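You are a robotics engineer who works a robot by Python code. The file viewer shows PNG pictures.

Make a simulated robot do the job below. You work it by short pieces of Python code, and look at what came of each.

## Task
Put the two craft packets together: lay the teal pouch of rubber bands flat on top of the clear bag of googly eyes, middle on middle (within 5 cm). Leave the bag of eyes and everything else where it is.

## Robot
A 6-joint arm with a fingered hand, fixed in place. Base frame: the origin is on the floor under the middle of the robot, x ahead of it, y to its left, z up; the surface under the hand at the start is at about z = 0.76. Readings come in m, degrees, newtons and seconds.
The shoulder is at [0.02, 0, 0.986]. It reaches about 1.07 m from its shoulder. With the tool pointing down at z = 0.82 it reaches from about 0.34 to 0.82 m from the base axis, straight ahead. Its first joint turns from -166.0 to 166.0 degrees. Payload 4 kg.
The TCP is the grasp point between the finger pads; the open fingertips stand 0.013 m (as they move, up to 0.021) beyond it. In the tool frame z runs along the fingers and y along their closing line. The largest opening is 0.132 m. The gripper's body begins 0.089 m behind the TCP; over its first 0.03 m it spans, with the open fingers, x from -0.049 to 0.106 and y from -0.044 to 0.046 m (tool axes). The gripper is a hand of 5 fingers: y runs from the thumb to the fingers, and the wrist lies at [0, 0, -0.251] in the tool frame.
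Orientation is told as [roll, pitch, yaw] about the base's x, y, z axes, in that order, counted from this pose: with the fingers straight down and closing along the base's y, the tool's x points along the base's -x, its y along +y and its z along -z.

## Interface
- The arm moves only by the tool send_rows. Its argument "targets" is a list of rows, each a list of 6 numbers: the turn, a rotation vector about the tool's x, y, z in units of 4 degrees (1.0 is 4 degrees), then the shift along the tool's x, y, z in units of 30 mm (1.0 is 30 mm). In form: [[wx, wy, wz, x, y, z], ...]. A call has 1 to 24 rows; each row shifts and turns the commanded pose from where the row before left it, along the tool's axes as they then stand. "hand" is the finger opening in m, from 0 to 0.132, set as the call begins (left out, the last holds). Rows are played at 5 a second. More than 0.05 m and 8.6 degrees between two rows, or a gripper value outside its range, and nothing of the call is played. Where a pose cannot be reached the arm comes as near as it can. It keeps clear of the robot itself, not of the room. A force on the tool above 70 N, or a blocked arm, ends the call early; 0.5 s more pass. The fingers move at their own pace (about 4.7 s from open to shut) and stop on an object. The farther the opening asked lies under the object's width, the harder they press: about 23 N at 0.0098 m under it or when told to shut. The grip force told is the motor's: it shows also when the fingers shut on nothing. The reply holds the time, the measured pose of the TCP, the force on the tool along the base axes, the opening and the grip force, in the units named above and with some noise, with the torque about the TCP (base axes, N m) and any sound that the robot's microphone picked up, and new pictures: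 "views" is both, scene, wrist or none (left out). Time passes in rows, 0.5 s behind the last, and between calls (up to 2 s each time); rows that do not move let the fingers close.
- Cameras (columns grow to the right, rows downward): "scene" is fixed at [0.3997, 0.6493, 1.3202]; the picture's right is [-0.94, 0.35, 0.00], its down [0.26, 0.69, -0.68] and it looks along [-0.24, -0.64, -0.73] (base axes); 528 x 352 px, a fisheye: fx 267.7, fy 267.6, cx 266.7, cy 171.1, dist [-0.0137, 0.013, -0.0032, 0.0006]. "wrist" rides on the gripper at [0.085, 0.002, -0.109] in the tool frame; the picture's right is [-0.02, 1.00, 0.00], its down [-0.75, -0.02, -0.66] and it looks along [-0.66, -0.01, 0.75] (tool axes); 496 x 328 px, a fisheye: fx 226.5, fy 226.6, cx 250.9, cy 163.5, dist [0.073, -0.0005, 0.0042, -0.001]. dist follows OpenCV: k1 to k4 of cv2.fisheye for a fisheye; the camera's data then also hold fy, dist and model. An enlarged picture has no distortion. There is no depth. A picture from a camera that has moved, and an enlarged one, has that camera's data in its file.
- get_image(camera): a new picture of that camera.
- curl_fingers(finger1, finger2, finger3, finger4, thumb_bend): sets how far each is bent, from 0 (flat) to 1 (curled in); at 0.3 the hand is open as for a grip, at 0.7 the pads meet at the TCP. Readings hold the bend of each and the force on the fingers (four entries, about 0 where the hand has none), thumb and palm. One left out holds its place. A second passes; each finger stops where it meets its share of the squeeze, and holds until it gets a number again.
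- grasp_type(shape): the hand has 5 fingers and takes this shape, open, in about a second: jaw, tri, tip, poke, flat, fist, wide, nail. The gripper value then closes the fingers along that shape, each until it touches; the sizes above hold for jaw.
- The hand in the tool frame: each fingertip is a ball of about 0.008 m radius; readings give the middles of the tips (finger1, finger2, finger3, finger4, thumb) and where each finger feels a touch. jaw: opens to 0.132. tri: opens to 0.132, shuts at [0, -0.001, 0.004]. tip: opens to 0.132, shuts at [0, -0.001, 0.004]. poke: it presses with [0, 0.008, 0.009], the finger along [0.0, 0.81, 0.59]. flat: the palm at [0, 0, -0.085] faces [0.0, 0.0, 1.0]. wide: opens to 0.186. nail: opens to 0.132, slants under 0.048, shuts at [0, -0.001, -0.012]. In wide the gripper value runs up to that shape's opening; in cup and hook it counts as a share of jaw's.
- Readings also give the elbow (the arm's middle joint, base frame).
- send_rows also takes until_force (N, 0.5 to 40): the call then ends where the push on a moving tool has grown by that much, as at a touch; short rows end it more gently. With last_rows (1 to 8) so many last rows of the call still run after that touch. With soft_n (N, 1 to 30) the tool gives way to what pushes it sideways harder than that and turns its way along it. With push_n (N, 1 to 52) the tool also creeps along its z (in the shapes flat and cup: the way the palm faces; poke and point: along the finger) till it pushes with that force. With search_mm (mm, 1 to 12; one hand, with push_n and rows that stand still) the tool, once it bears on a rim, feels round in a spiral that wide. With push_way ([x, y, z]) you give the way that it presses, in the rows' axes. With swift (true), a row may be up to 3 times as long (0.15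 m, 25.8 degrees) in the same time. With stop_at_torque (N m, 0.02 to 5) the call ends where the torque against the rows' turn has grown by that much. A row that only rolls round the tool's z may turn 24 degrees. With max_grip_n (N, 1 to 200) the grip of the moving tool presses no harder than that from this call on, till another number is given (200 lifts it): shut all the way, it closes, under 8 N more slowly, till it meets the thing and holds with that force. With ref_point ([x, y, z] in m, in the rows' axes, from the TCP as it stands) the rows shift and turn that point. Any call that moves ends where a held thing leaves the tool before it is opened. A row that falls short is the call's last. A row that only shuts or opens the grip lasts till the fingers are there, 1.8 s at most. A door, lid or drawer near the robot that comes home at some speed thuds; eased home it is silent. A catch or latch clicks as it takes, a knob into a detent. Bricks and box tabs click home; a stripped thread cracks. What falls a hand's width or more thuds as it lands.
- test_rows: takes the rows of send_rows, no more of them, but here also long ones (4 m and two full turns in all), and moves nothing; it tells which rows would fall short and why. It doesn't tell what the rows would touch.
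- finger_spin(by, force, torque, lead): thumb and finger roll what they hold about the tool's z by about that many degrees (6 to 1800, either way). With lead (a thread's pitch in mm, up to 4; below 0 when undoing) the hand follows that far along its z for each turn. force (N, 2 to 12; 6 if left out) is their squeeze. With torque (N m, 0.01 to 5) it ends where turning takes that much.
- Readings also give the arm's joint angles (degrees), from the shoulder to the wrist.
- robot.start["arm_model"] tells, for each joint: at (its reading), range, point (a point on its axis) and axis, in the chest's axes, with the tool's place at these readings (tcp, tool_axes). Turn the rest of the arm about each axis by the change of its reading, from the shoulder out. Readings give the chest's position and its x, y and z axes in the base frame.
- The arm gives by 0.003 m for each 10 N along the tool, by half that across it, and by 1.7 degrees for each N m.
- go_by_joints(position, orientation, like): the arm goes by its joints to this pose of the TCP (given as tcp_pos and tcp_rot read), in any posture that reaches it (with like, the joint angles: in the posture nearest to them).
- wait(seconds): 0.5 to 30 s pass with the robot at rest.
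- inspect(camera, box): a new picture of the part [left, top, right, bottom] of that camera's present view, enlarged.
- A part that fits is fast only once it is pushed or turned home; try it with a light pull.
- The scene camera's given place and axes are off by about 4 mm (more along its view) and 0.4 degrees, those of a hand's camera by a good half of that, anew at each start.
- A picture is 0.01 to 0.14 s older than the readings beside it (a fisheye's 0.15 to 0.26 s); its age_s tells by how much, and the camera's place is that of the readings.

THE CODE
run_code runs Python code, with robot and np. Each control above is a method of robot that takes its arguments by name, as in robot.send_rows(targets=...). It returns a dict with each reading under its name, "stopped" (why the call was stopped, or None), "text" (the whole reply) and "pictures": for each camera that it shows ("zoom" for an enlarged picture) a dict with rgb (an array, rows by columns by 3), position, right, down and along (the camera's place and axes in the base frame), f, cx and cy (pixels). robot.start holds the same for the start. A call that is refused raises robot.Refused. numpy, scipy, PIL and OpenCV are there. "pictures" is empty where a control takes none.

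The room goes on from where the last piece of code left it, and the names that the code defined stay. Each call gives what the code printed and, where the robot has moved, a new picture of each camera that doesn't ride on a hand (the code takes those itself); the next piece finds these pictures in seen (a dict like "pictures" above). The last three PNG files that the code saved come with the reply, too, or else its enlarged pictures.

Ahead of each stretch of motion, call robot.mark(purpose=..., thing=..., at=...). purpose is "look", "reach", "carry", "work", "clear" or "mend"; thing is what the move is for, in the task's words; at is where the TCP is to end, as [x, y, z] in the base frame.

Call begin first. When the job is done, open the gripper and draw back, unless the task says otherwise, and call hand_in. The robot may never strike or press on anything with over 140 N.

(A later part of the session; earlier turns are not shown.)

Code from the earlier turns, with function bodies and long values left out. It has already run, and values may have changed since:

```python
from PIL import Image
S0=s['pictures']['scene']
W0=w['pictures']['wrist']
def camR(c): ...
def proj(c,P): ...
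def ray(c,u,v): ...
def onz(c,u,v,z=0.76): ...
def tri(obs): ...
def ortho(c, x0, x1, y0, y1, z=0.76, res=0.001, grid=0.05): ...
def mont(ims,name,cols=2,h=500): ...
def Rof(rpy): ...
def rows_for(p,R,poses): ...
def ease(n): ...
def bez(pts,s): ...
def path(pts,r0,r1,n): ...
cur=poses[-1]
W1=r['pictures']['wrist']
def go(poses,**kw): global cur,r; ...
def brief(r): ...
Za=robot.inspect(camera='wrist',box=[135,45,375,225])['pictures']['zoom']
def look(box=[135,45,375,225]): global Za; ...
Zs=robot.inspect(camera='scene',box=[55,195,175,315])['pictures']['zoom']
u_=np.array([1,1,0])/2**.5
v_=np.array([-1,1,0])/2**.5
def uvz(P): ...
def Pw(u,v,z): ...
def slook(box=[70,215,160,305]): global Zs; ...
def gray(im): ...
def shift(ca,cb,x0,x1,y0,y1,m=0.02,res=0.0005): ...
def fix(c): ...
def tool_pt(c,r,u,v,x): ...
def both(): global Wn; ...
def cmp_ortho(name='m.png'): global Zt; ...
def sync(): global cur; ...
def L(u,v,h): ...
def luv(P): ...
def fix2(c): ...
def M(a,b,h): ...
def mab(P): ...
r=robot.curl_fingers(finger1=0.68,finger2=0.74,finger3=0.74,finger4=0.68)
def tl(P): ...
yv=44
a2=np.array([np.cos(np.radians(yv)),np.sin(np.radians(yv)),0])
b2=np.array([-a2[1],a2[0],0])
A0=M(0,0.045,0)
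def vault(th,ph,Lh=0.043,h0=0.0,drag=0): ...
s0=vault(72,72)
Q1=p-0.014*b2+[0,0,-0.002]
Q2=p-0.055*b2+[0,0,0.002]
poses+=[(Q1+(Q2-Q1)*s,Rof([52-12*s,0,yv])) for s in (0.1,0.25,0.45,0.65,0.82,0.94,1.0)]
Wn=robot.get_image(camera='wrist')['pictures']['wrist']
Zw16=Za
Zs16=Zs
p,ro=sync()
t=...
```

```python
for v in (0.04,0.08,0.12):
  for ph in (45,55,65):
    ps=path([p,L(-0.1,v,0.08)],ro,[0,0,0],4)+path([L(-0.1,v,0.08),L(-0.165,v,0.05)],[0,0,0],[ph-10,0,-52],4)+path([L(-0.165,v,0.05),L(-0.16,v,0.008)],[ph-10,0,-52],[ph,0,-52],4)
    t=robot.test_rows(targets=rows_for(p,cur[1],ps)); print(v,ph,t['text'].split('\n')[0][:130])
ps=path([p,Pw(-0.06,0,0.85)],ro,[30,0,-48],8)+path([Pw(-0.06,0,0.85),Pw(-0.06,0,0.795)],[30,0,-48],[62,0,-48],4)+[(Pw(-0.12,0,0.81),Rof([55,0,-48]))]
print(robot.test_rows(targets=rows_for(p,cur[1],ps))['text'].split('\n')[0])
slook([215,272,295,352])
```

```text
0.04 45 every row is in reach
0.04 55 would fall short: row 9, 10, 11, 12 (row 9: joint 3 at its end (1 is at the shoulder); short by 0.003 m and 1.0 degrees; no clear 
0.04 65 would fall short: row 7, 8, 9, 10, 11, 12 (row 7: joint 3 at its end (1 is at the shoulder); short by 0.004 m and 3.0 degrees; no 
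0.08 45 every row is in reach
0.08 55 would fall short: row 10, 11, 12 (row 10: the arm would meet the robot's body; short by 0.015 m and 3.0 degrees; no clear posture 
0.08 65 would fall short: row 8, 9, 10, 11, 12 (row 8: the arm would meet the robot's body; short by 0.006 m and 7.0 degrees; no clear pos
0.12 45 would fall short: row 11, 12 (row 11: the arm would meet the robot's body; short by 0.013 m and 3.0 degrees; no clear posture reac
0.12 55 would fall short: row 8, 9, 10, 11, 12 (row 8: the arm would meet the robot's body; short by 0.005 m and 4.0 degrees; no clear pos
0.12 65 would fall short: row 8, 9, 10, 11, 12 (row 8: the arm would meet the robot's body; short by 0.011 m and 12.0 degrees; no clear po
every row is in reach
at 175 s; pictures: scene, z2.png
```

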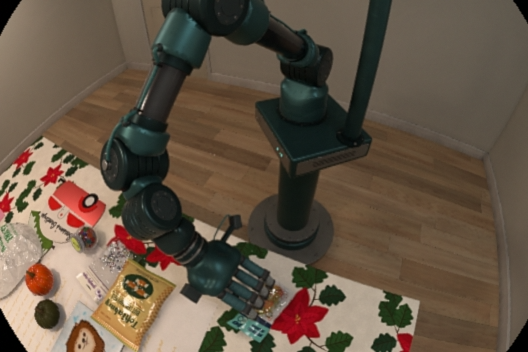

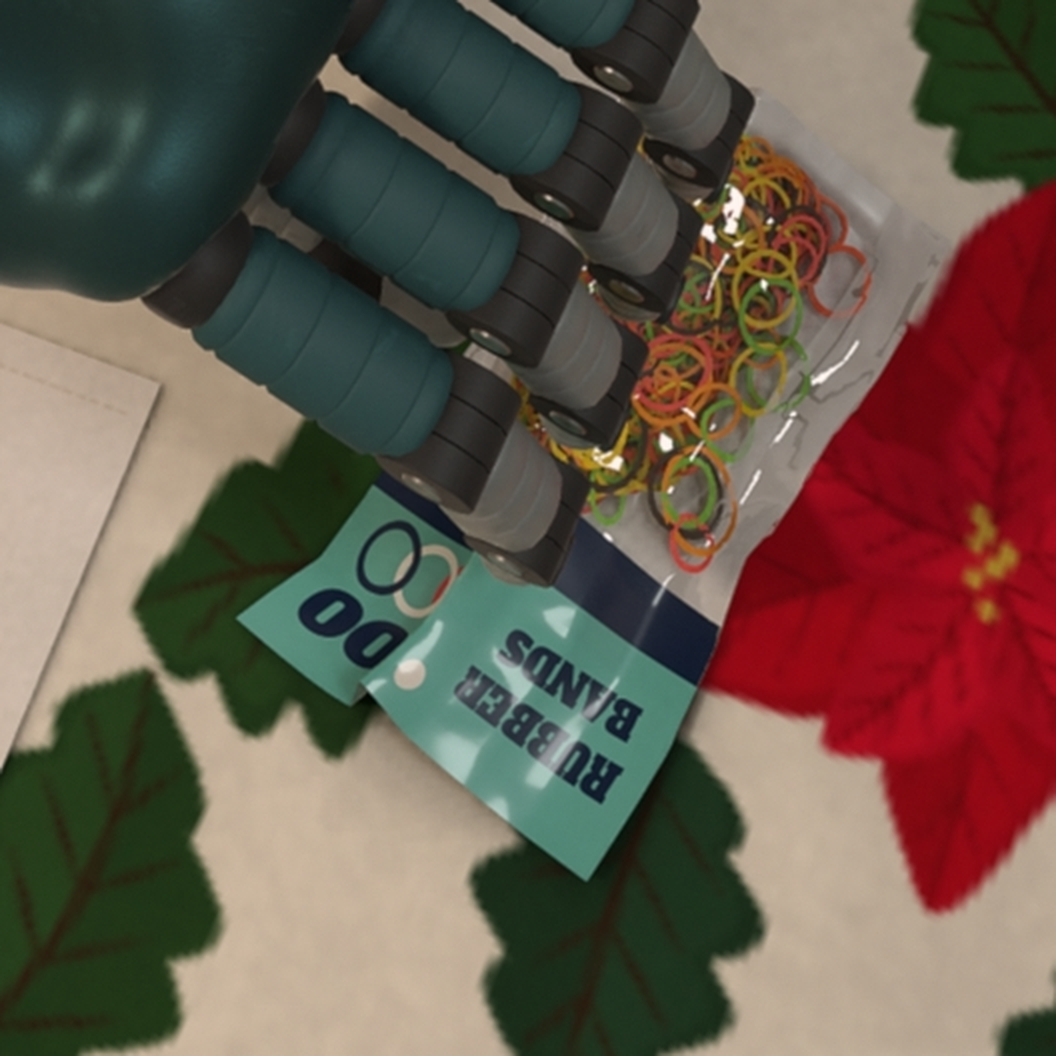

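```python
y3=35; a3=np.array([np.cos(np.radians(y3)),np.sin(np.radians(y3)),0]); b3=np.array([-a3[1],a3[0],0])
S1=L(0.023,0.001,0.024)+0.0075*b3; rs=[-2,0,y3]
robot.mark(purpose='mend',thing='teal pouch of rubber bands',at=[float(x) for x in S1-[0,0,0.007]])
p,ro=sync()
poses=path([p,S1+[0,0,0.028],S1+[0,0,0.02],S1],ro,rs,11)
go(poses); brief(r); print(luv(r['tcp_pos']))
go([(S1-[0,0,0.0015*i],Rof(rs)) for i in range(1,8)],until_force=3); brief(r); print(luv(r['tcp_pos']))
look([145,10,365,230]); Zq=Za
go([cur]*5,hand=0.040,push_n=4); brief(r); print(luv(r['tcp_pos']))
look([145,10,365,230]); mont([Zq,Za],'z1.png',h=850); slook([215,272,295,352])
```

```text
stopped None
tcp_pos [0.3826, 0.5432, 0.7859]
tcp_rot [-2.0, -0.2, 35.1]
wrist_force [-0.3, 0.1, 0.7]
ft_torque [0.0, 0.02, -0.03]
opening 0.028
gripper_force 0.1
finger forces [0.0, 0.0, 0.1, 0.0, 0.0, 0.1]
fingertips [[0.0344, 0.022, 0.0045], [0.0118, 0.0217, 0.0054], [-0.0118, 0.0219, 0.0043], [-0.0357, 0.0222, 0.0049], [0.0007, -0.0247, 0.0032]]
[0.0253 0.0075 0.0259]
stopped stopped in row 7: the force on the tool changed by as much as was asked; the commanded pose now lies on the row's line, as far along as the tool got
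tcp_pos [0.3805, 0.5436, 0.7772]
tcp_rot [-1.9, -0.1, 35.1]
wrist_force [-0.9, 1.0, 0.8]
ft_torque [0.01, 0.06, -0.02]
opening 0.0279
gripper_force 0.1
finger forces [0.0, 0.1, 0.0, 0.0, 0.0, 0.0]
fingertips [[0.0344, 0.022, 0.0045], [0.012, 0.022, 0.0052], [-0.0118, 0.0219, 0.0043], [-0.0357, 0.0222, 0.0049], [0.0007, -0.0247, 0.0032]]
[0.0241 0.0093 0.0172]
stopped None
tcp_pos [0.3817, 0.5433, 0.7761]
tcp_rot [-1.9, 0.0, 35.2]
wrist_force [-0.3, -0.2, 4.6]
ft_torque [0.0, 0.19, 0.01]
opening 0.0398
gripper_force 0.2
finger forces [0.0, 0.0, 0.1, 0.0, 0.1, 0.0]
fingertips [[0.0348, 0.0289, 0.0052], [0.0118, 0.0286, 0.0054], [-0.0114, 0.0273, 0.0053], [-0.0348, 0.0282, 0.0051], [-0.0008, -0.0298, 0.0034]]
[0.0247 0.0082 0.0161]
at 185 s; pictures: scene, z1.png, z2.png
```

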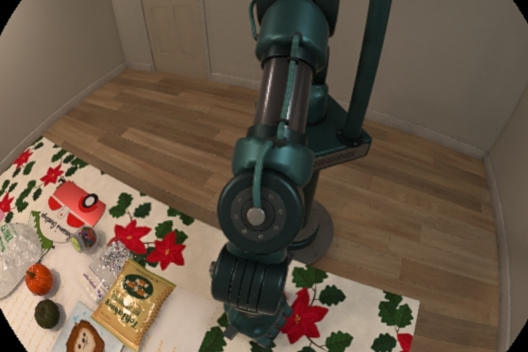

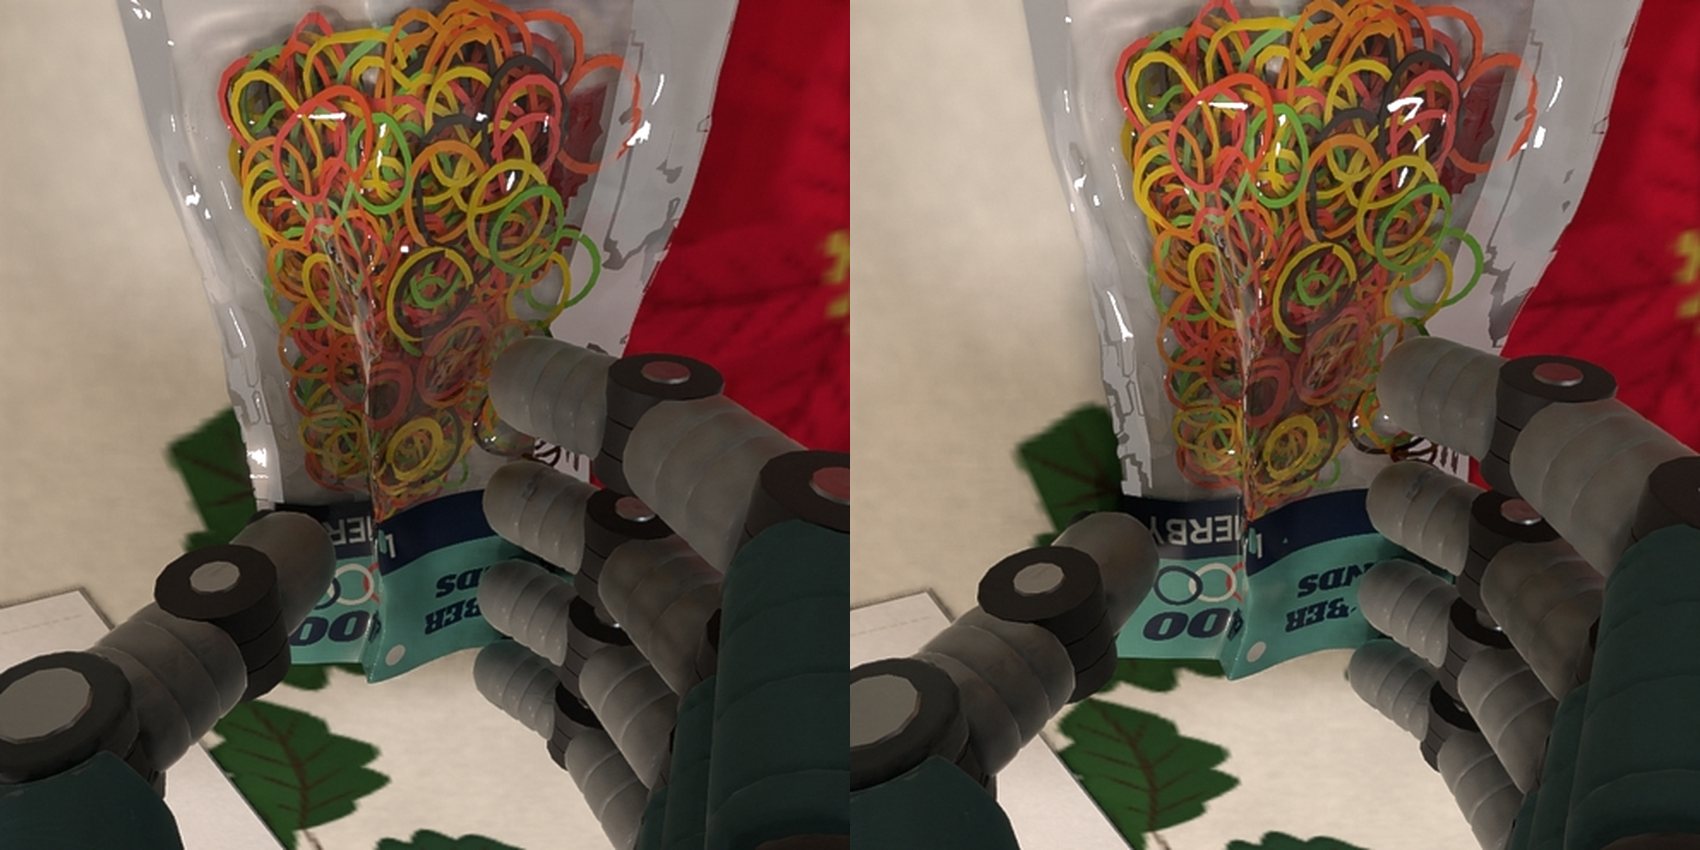

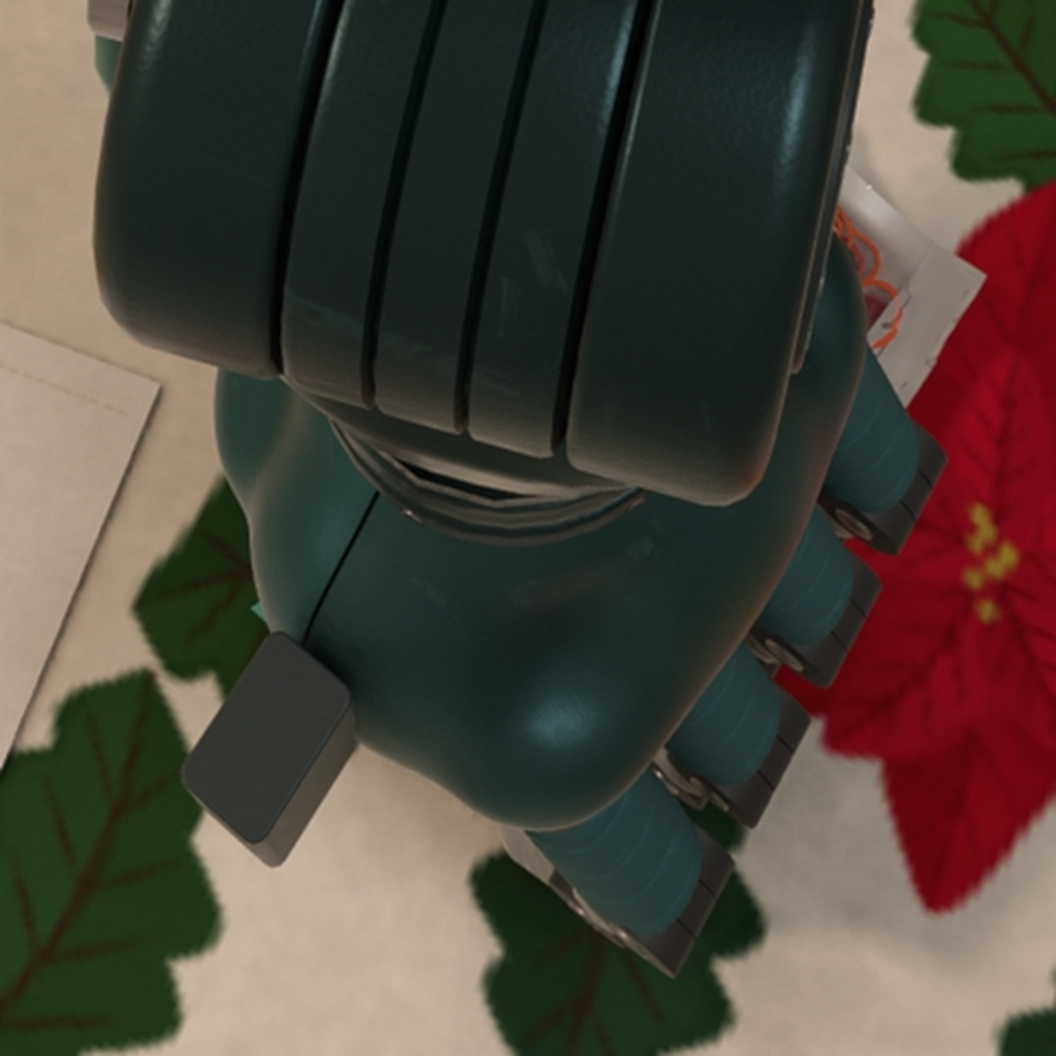

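```python
p,ro=sync()
S2=p+0.0065*b3-0.008*a3; S2[2]=0.7795; rs=[1.5,0,y3]
robot.mark(purpose='mend',thing='teal pouch of rubber bands',at=[float(x) for x in S2-[0,0,0.003]])
go([(p+[0,0,0.004],Rof(ro)),(p+[0,0,0.009],Rof(ro))])
go(path([cur[0],S2+[0,0,0.007],S2+[0,0,0.005],S2],ro,rs,5),hand=0.021); brief(r); print(luv(r['tcp_pos']))
go([(S2-[0,0,0.0012*i],Rof(rs)) for i in range(1,6)],until_force=4); brief(r); print(luv(r['tcp_pos']))
look([145,10,365,230]); Zq=Za
go([cur]*2,push_n=5)
go([cur]*4,hand=0.034,push_n=5); brief(r); print(luv(r['tcp_pos']))
look([145,10,365,230]); mont([Zq,Za],'z1.png',h=850)
Wn=robot.get_image(camera='wrist')['pictures']['wrist']
Image.fromarray(Wn['rgb']).resize((1488,984),Image.LANCZOS).save('w1.png')
```

```text
stopped None
tcp_pos [0.3724, 0.544, 0.7794]
tcp_rot [0.9, 0.0, 34.9]
wrist_force [-0.7, 0.0, -0.5]
ft_torque [0.0, 0.01, 0.02]
opening 0.021
gripper_force 0.0
finger forces [0.0, 0.0, 0.0, 0.0, 0.0, 0.0]
fingertips [[0.035, 0.0181, 0.0048], [0.0118, 0.0175, 0.0052], [-0.012, 0.0183, 0.0048], [-0.0341, 0.0182, 0.0051], [-0.0003, -0.0193, 0.0032]]
[0.0187 0.0153 0.0194]
stopped stopped in row 5: the force on the tool changed by as much as was asked; the commanded pose now lies on the row's line, as far along as the tool got
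tcp_pos [0.3714, 0.5448, 0.7764]
tcp_rot [0.9, 0.0, 34.9]
wrist_force [-0.5, -0.3, 1.8]
ft_torque [-0.02, -0.01, -0.01]
opening 0.0216
gripper_force 0.1
finger forces [0.0, 0.1, 0.0, 0.0, 0.0, 0.1]
fingertips [[0.035, 0.0181, 0.0048], [0.0118, 0.0193, 0.005], [-0.0126, 0.0174, 0.0053], [-0.0341, 0.0182, 0.0051], [0.0002, -0.0207, 0.0035]]
[0.0185 0.0165 0.0164]
stopped None
tcp_pos [0.3718, 0.5446, 0.7751]
tcp_rot [1.4, -0.1, 35.0]
wrist_force [-1.4, 0.8, 4.2]
ft_torque [-0.05, -0.03, 0.01]
opening 0.0305
gripper_force 1.6
finger forces [0.0, 0.0, 0.0, 0.0, 0.0, 0.1]
fingertips [[0.0348, 0.0256, 0.005], [0.0116, 0.0235, 0.0043], [-0.0117, 0.0226, 0.0055], [-0.035, 0.0205, 0.0056], [-0.0001, -0.0221, 0.0016]]
[0.0187 0.0161 0.0151]
at 195 s; pictures: scene, z1.png, w1.png
```

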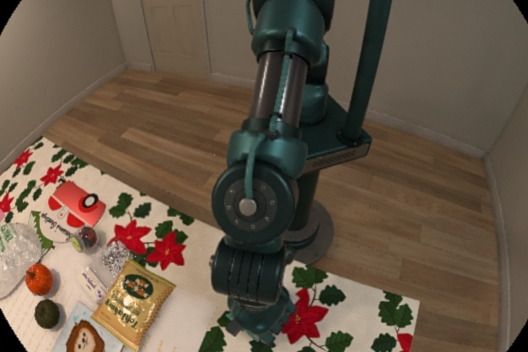

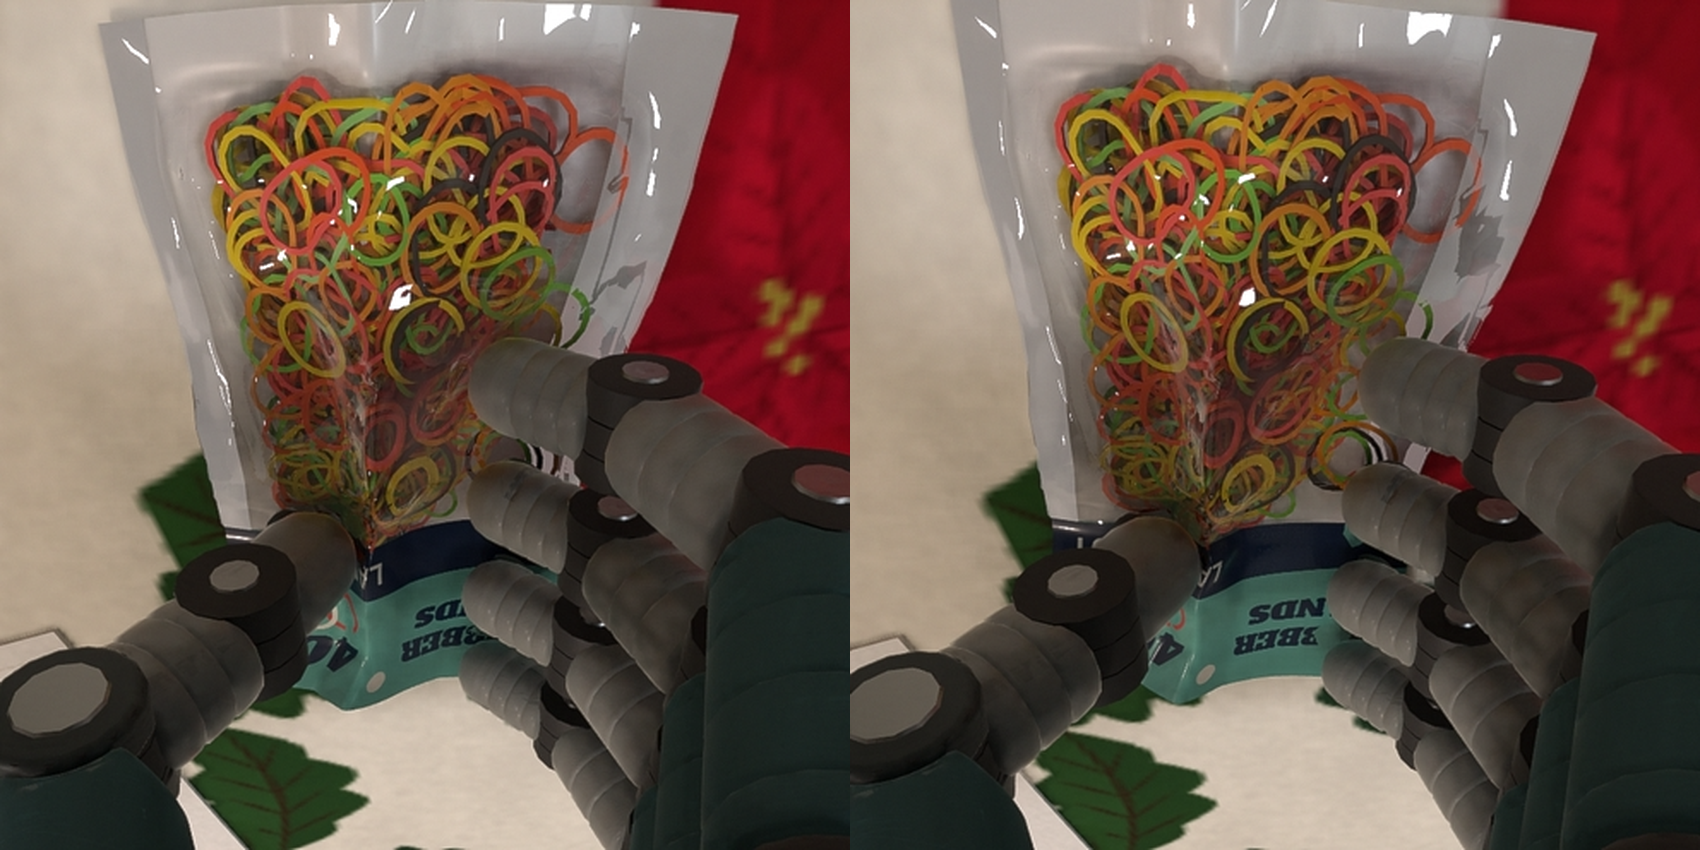

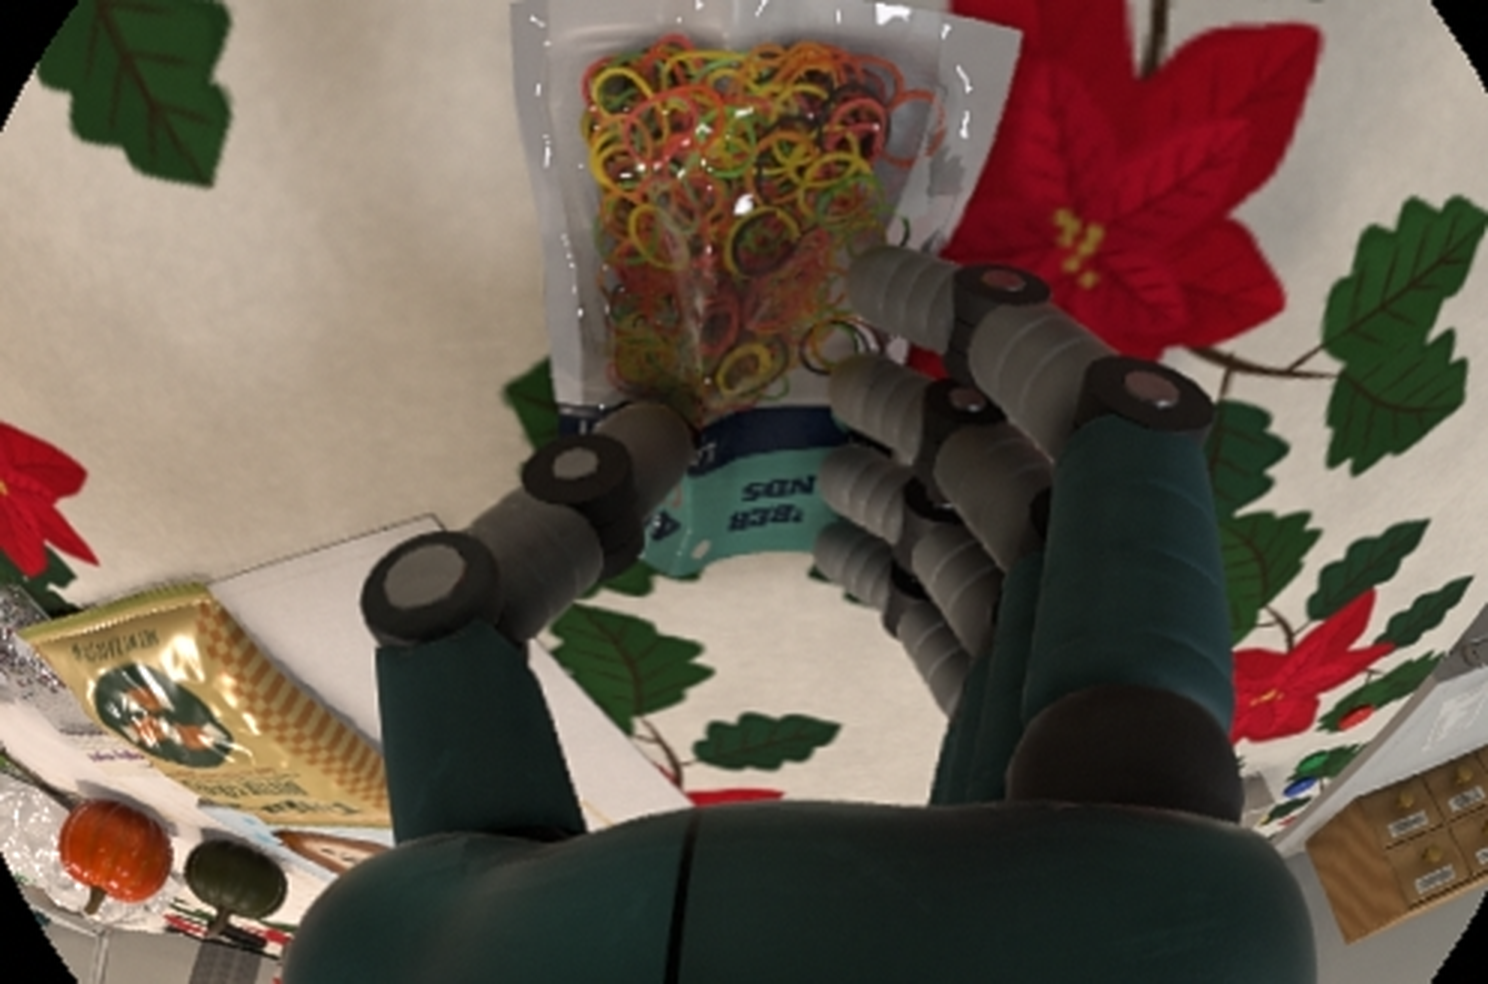

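```python
go([cur]*4,hand=0.044,push_n=4); brief(r); print(luv(r['tcp_pos']))
look([135,0,375,220]); Zq=Za
p,ro=sync()
D1=p-0.05*u_+0.013*v_
robot.mark(purpose='mend',thing='teal pouch of rubber bands',at=[float(x) for x in p-0.094*u_+0.024*v_])
go(path([p,D1],ro,ro+[0,0,1],10),push_n=3); brief(r); print(luv(r['tcp_pos']))
look([135,0,375,220]); mont([Zq,Za],'z1.png',h=850)
Zf=robot.inspect(camera='wrist',box=[150,0,360,40])['pictures']['zoom']
Image.fromarray(Zf['rgb']).resize((992,992),Image.LANCZOS).save('z2.png')
```

```text
stopped None
tcp_pos [0.3715, 0.5448, 0.7775]
tcp_rot [1.2, -0.2, 34.9]
wrist_force [0.0, 1.8, 4.7]
ft_torque [-0.11, -0.07, 0.04]
opening 0.045
gripper_force 0.2
finger forces [0.1, 0.0, 0.0, 0.1, 0.0, 0.0]
fingertips [[0.0355, 0.0295, 0.0053], [0.0122, 0.0304, 0.0052], [-0.012, 0.0302, 0.0048], [-0.0358, 0.0301, 0.0055], [0.0005, -0.0332, 0.0031]]
[0.0186 0.0165 0.0175]
stopped None
tcp_pos [0.3277, 0.519, 0.7749]
tcp_rot [1.1, -0.1, 35.8]
wrist_force [0.5, -0.1, 3.2]
ft_torque [-0.03, 0.0, -0.01]
opening 0.0397
gripper_force 0.6
finger forces [0.1, 0.1, 0.1, 0.0, 0.0, 0.0]
fingertips [[0.0347, 0.0261, 0.0057], [0.0118, 0.0276, 0.0051], [-0.0126, 0.0273, 0.0059], [-0.0348, 0.0272, 0.0042], [-0.0003, -0.0302, 0.0033]]
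[-0.0306  0.0292  0.0149]
at 203 s; pictures: scene, z1.png, z2.png
```

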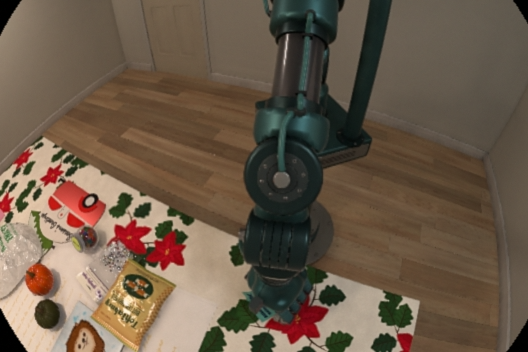

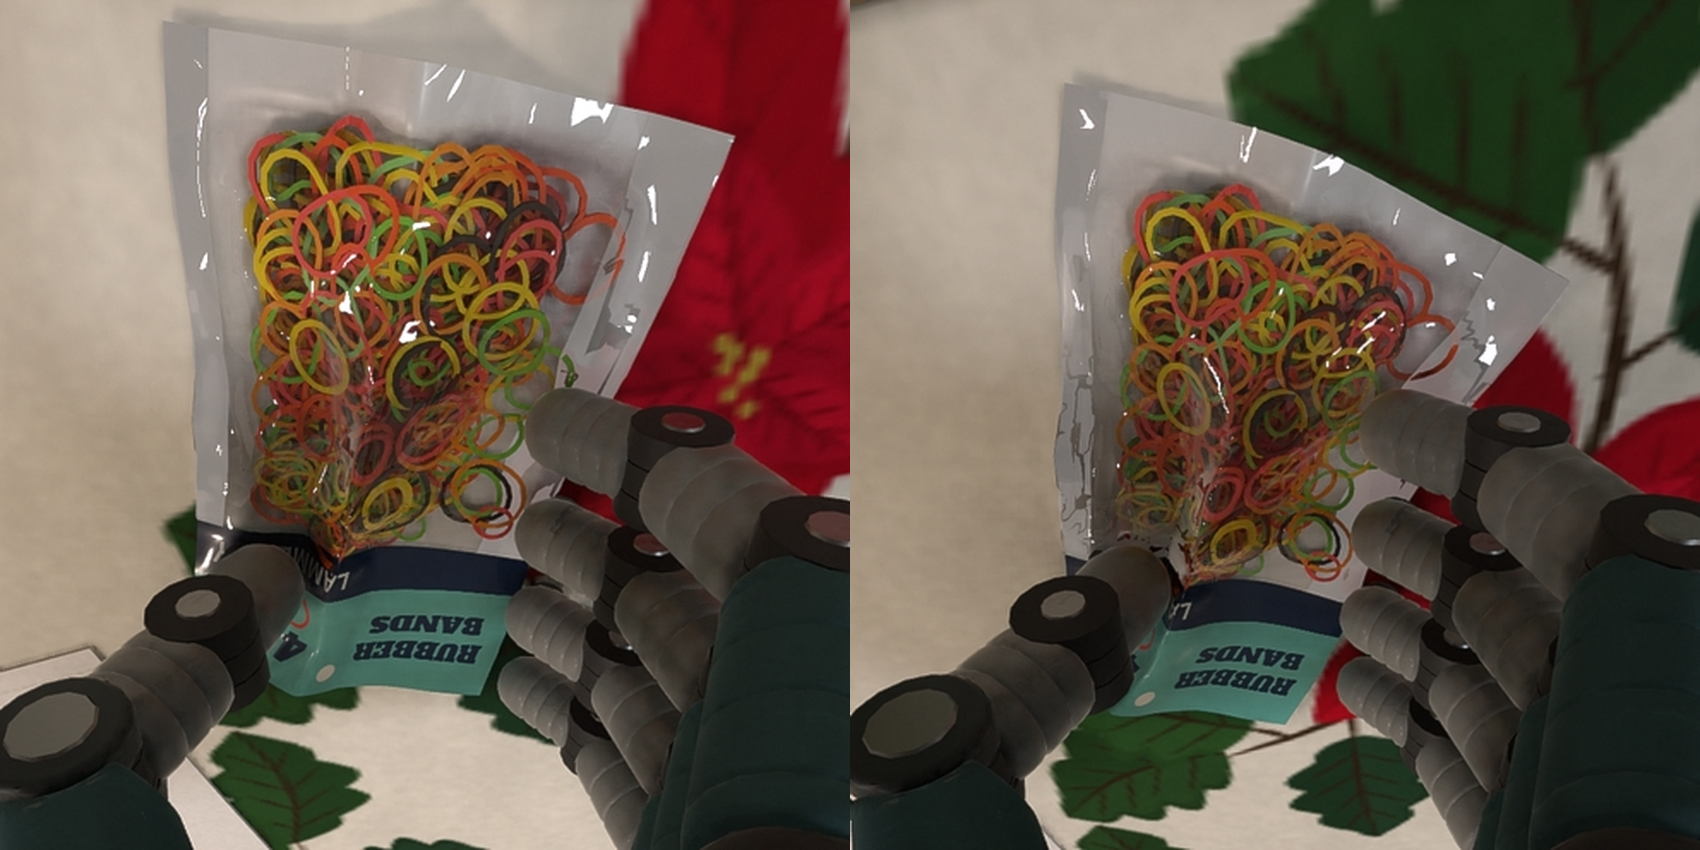

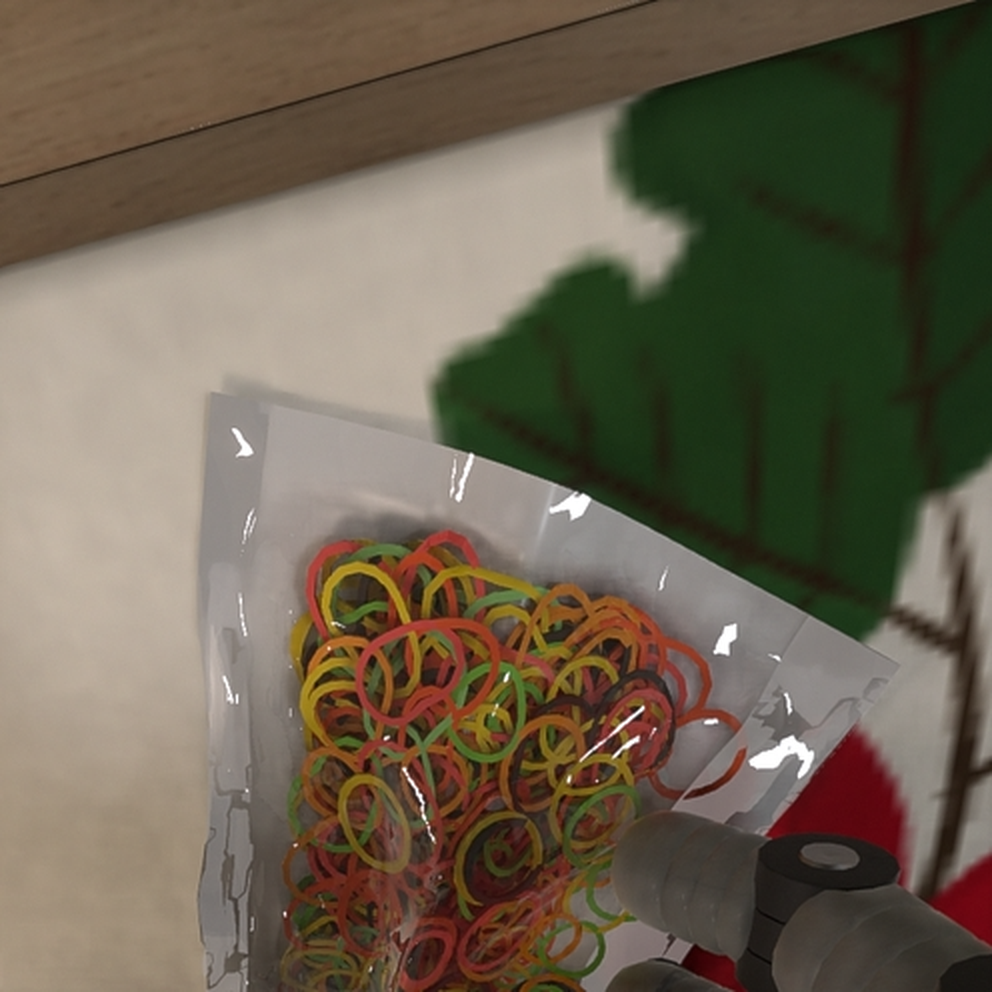

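```python
c1=luv(onz(Zf,210/2,393/2,0.766)); c2=luv(onz(Zf,899/2,663/2,0.765)); print(c1,c2,np.degrees(np.arctan2(c1[0]-c2[0],c2[1]-c1[1])))
print('edge',luv(onz(Zf,0,268/2)),luv(onz(Zf,625/2,100/2)),luv(onz(Zf,975/2,0)))
p,ro=sync()
D2=p-0.045*u_+0.022*v_
go(path([p,D2],ro,[-0.5,0,ro[2]+20],12),push_n=2); brief(r); print(luv(r['tcp_pos']))
look([135,0,375,220])
Zf=robot.inspect(camera='wrist',box=[150,0,360,70])['pictures']['zoom']
Image.fromarray(Zf['rgb']).resize((992,992),Image.LANCZOS).save('z2.png')
```

```text
[-0.1196  0.0175  0.006 ] [-0.0796  0.0929  0.005 ] -27.94612842641367
edge [-0.1328 -0.0011  0.    ] [-0.1326  0.0625  0.    ] [-0.1329  0.094   0.    ]
stopped None
tcp_pos [0.2793, 0.5025, 0.7761]
tcp_rot [-0.1, -0.3, 56.0]
wrist_force [-0.2, 0.4, 2.0]
ft_torque [0.01, 0.05, 0.0]
opening 0.0377
gripper_force 0.1
finger forces [0.0, 0.1, 0.0, 0.0, 0.0, 0.1]
fingertips [[0.0352, 0.0248, 0.0049], [0.0125, 0.0259, 0.005], [-0.0129, 0.0259, 0.0047], [-0.0346, 0.0258, 0.0046], [-0.0003, -0.0302, 0.0033]]
[-0.0765  0.0518  0.0161]
at 210 s; pictures: scene, z1.png, z2.png
```

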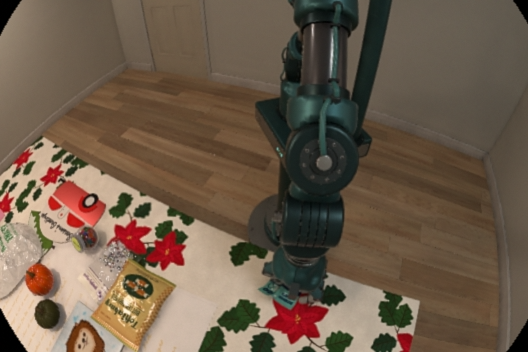

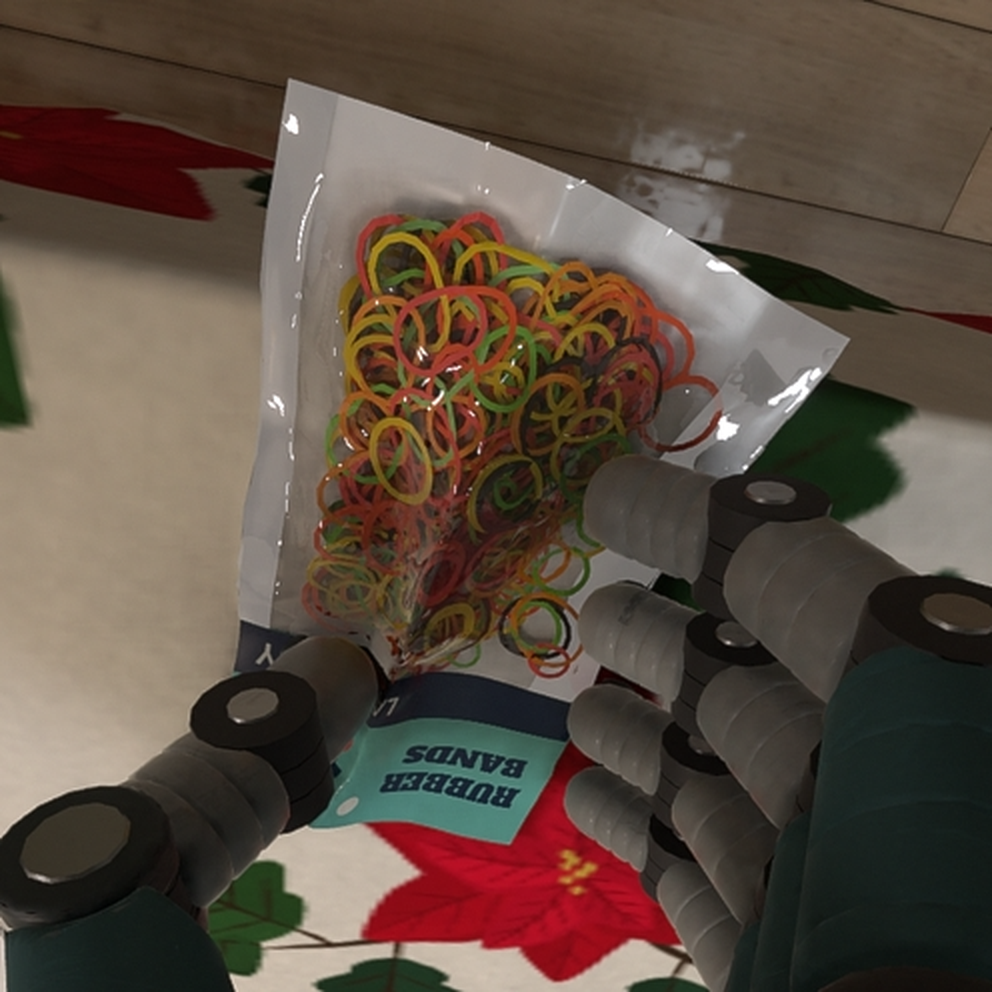

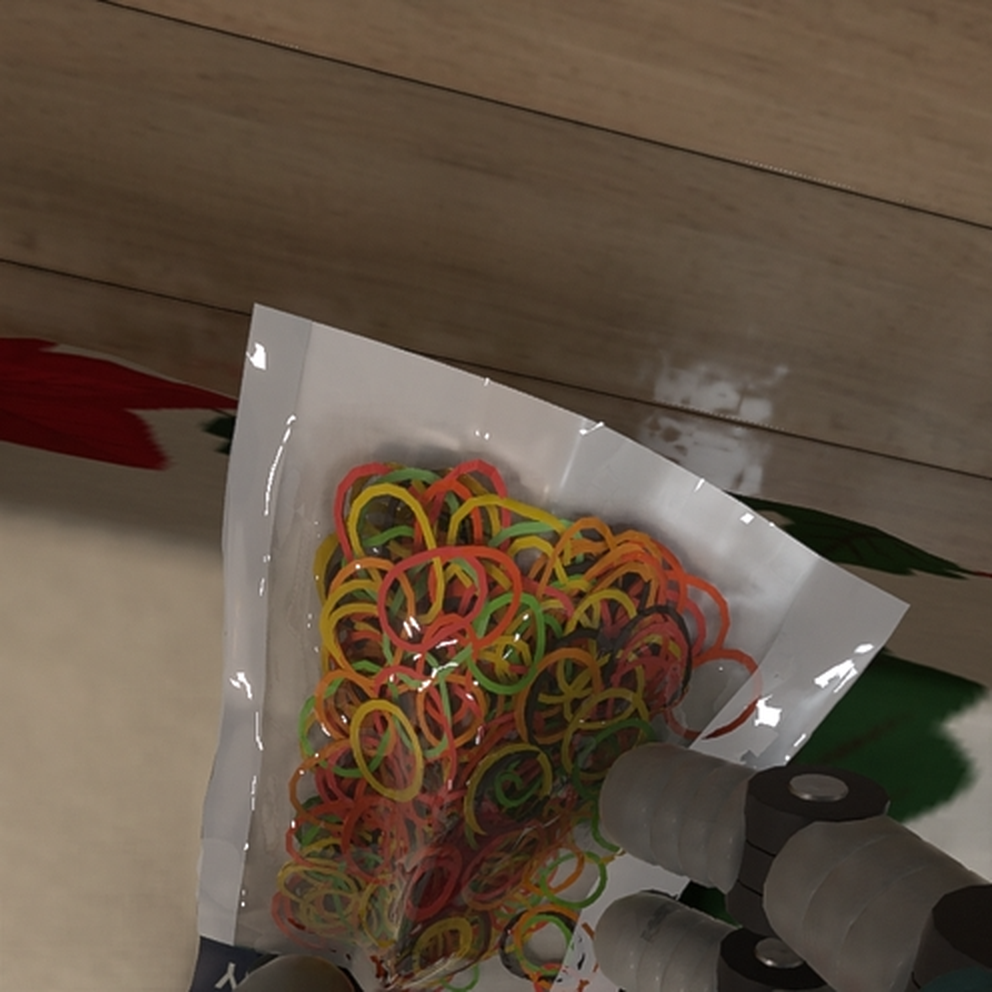

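```python
c1=luv(onz(Zf,255/2,303/2,0.766)); c2=luv(onz(Zf,910/2,606/2,0.765)); print(c1,c2,np.degrees(np.arctan2(c1[0]-c2[0],c2[1]-c1[1])))
print('edge',luv(onz(Zf,0,520/2)),luv(onz(Zf,990/2,685/2)))
p,ro=sync()
D3=p-0.006*u_; r8=[0,0,ro[2]+4]
go(path([p,D3],ro,r8,3),push_n=2); print(luv(r['tcp_pos']))
p,ro=sync()
robot.mark(purpose='mend',thing='teal pouch of rubber bands',at=[float(x) for x in p+[0,0,0.022]])
go(path([p,p+[0,0,0.022]],ro,ro,6),hand=0.05); brief(r)
look([135,0,375,220]); slook([240,252,320,332])
Wn=robot.get_image(camera='wrist')['pictures']['wrist']
Image.fromarray(Wn['rgb']).resize((1488,984),Image.LANCZOS).save('w1.png')
```

```text
[-0.1579  0.0139  0.006 ] [-0.1431  0.0949  0.005 ] -10.354636401497409
edge [-0.132  -0.0183  0.    ] [-0.135   0.1131  0.    ]
[-0.0823  0.0508  0.0165]
stopped None
tcp_pos [0.2761, 0.497, 0.7972]
tcp_rot [-0.1, 0.3, 60.0]
wrist_force [-1.1, -0.1, -1.5]
ft_torque [0.0, -0.01, 0.01]
opening 0.0495
gripper_force 0.1
finger forces [0.0, 0.0, 0.0, 0.0, 0.0, 0.1]
fingertips [[0.0352, 0.0325, 0.0054], [0.0119, 0.0318, 0.0049], [-0.0127, 0.0332, 0.0047], [-0.0342, 0.0326, 0.0047], [-0.0004, -0.0347, 0.0027]]
at 217 s; pictures: scene, z1.png, z2.png, w1.png
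```

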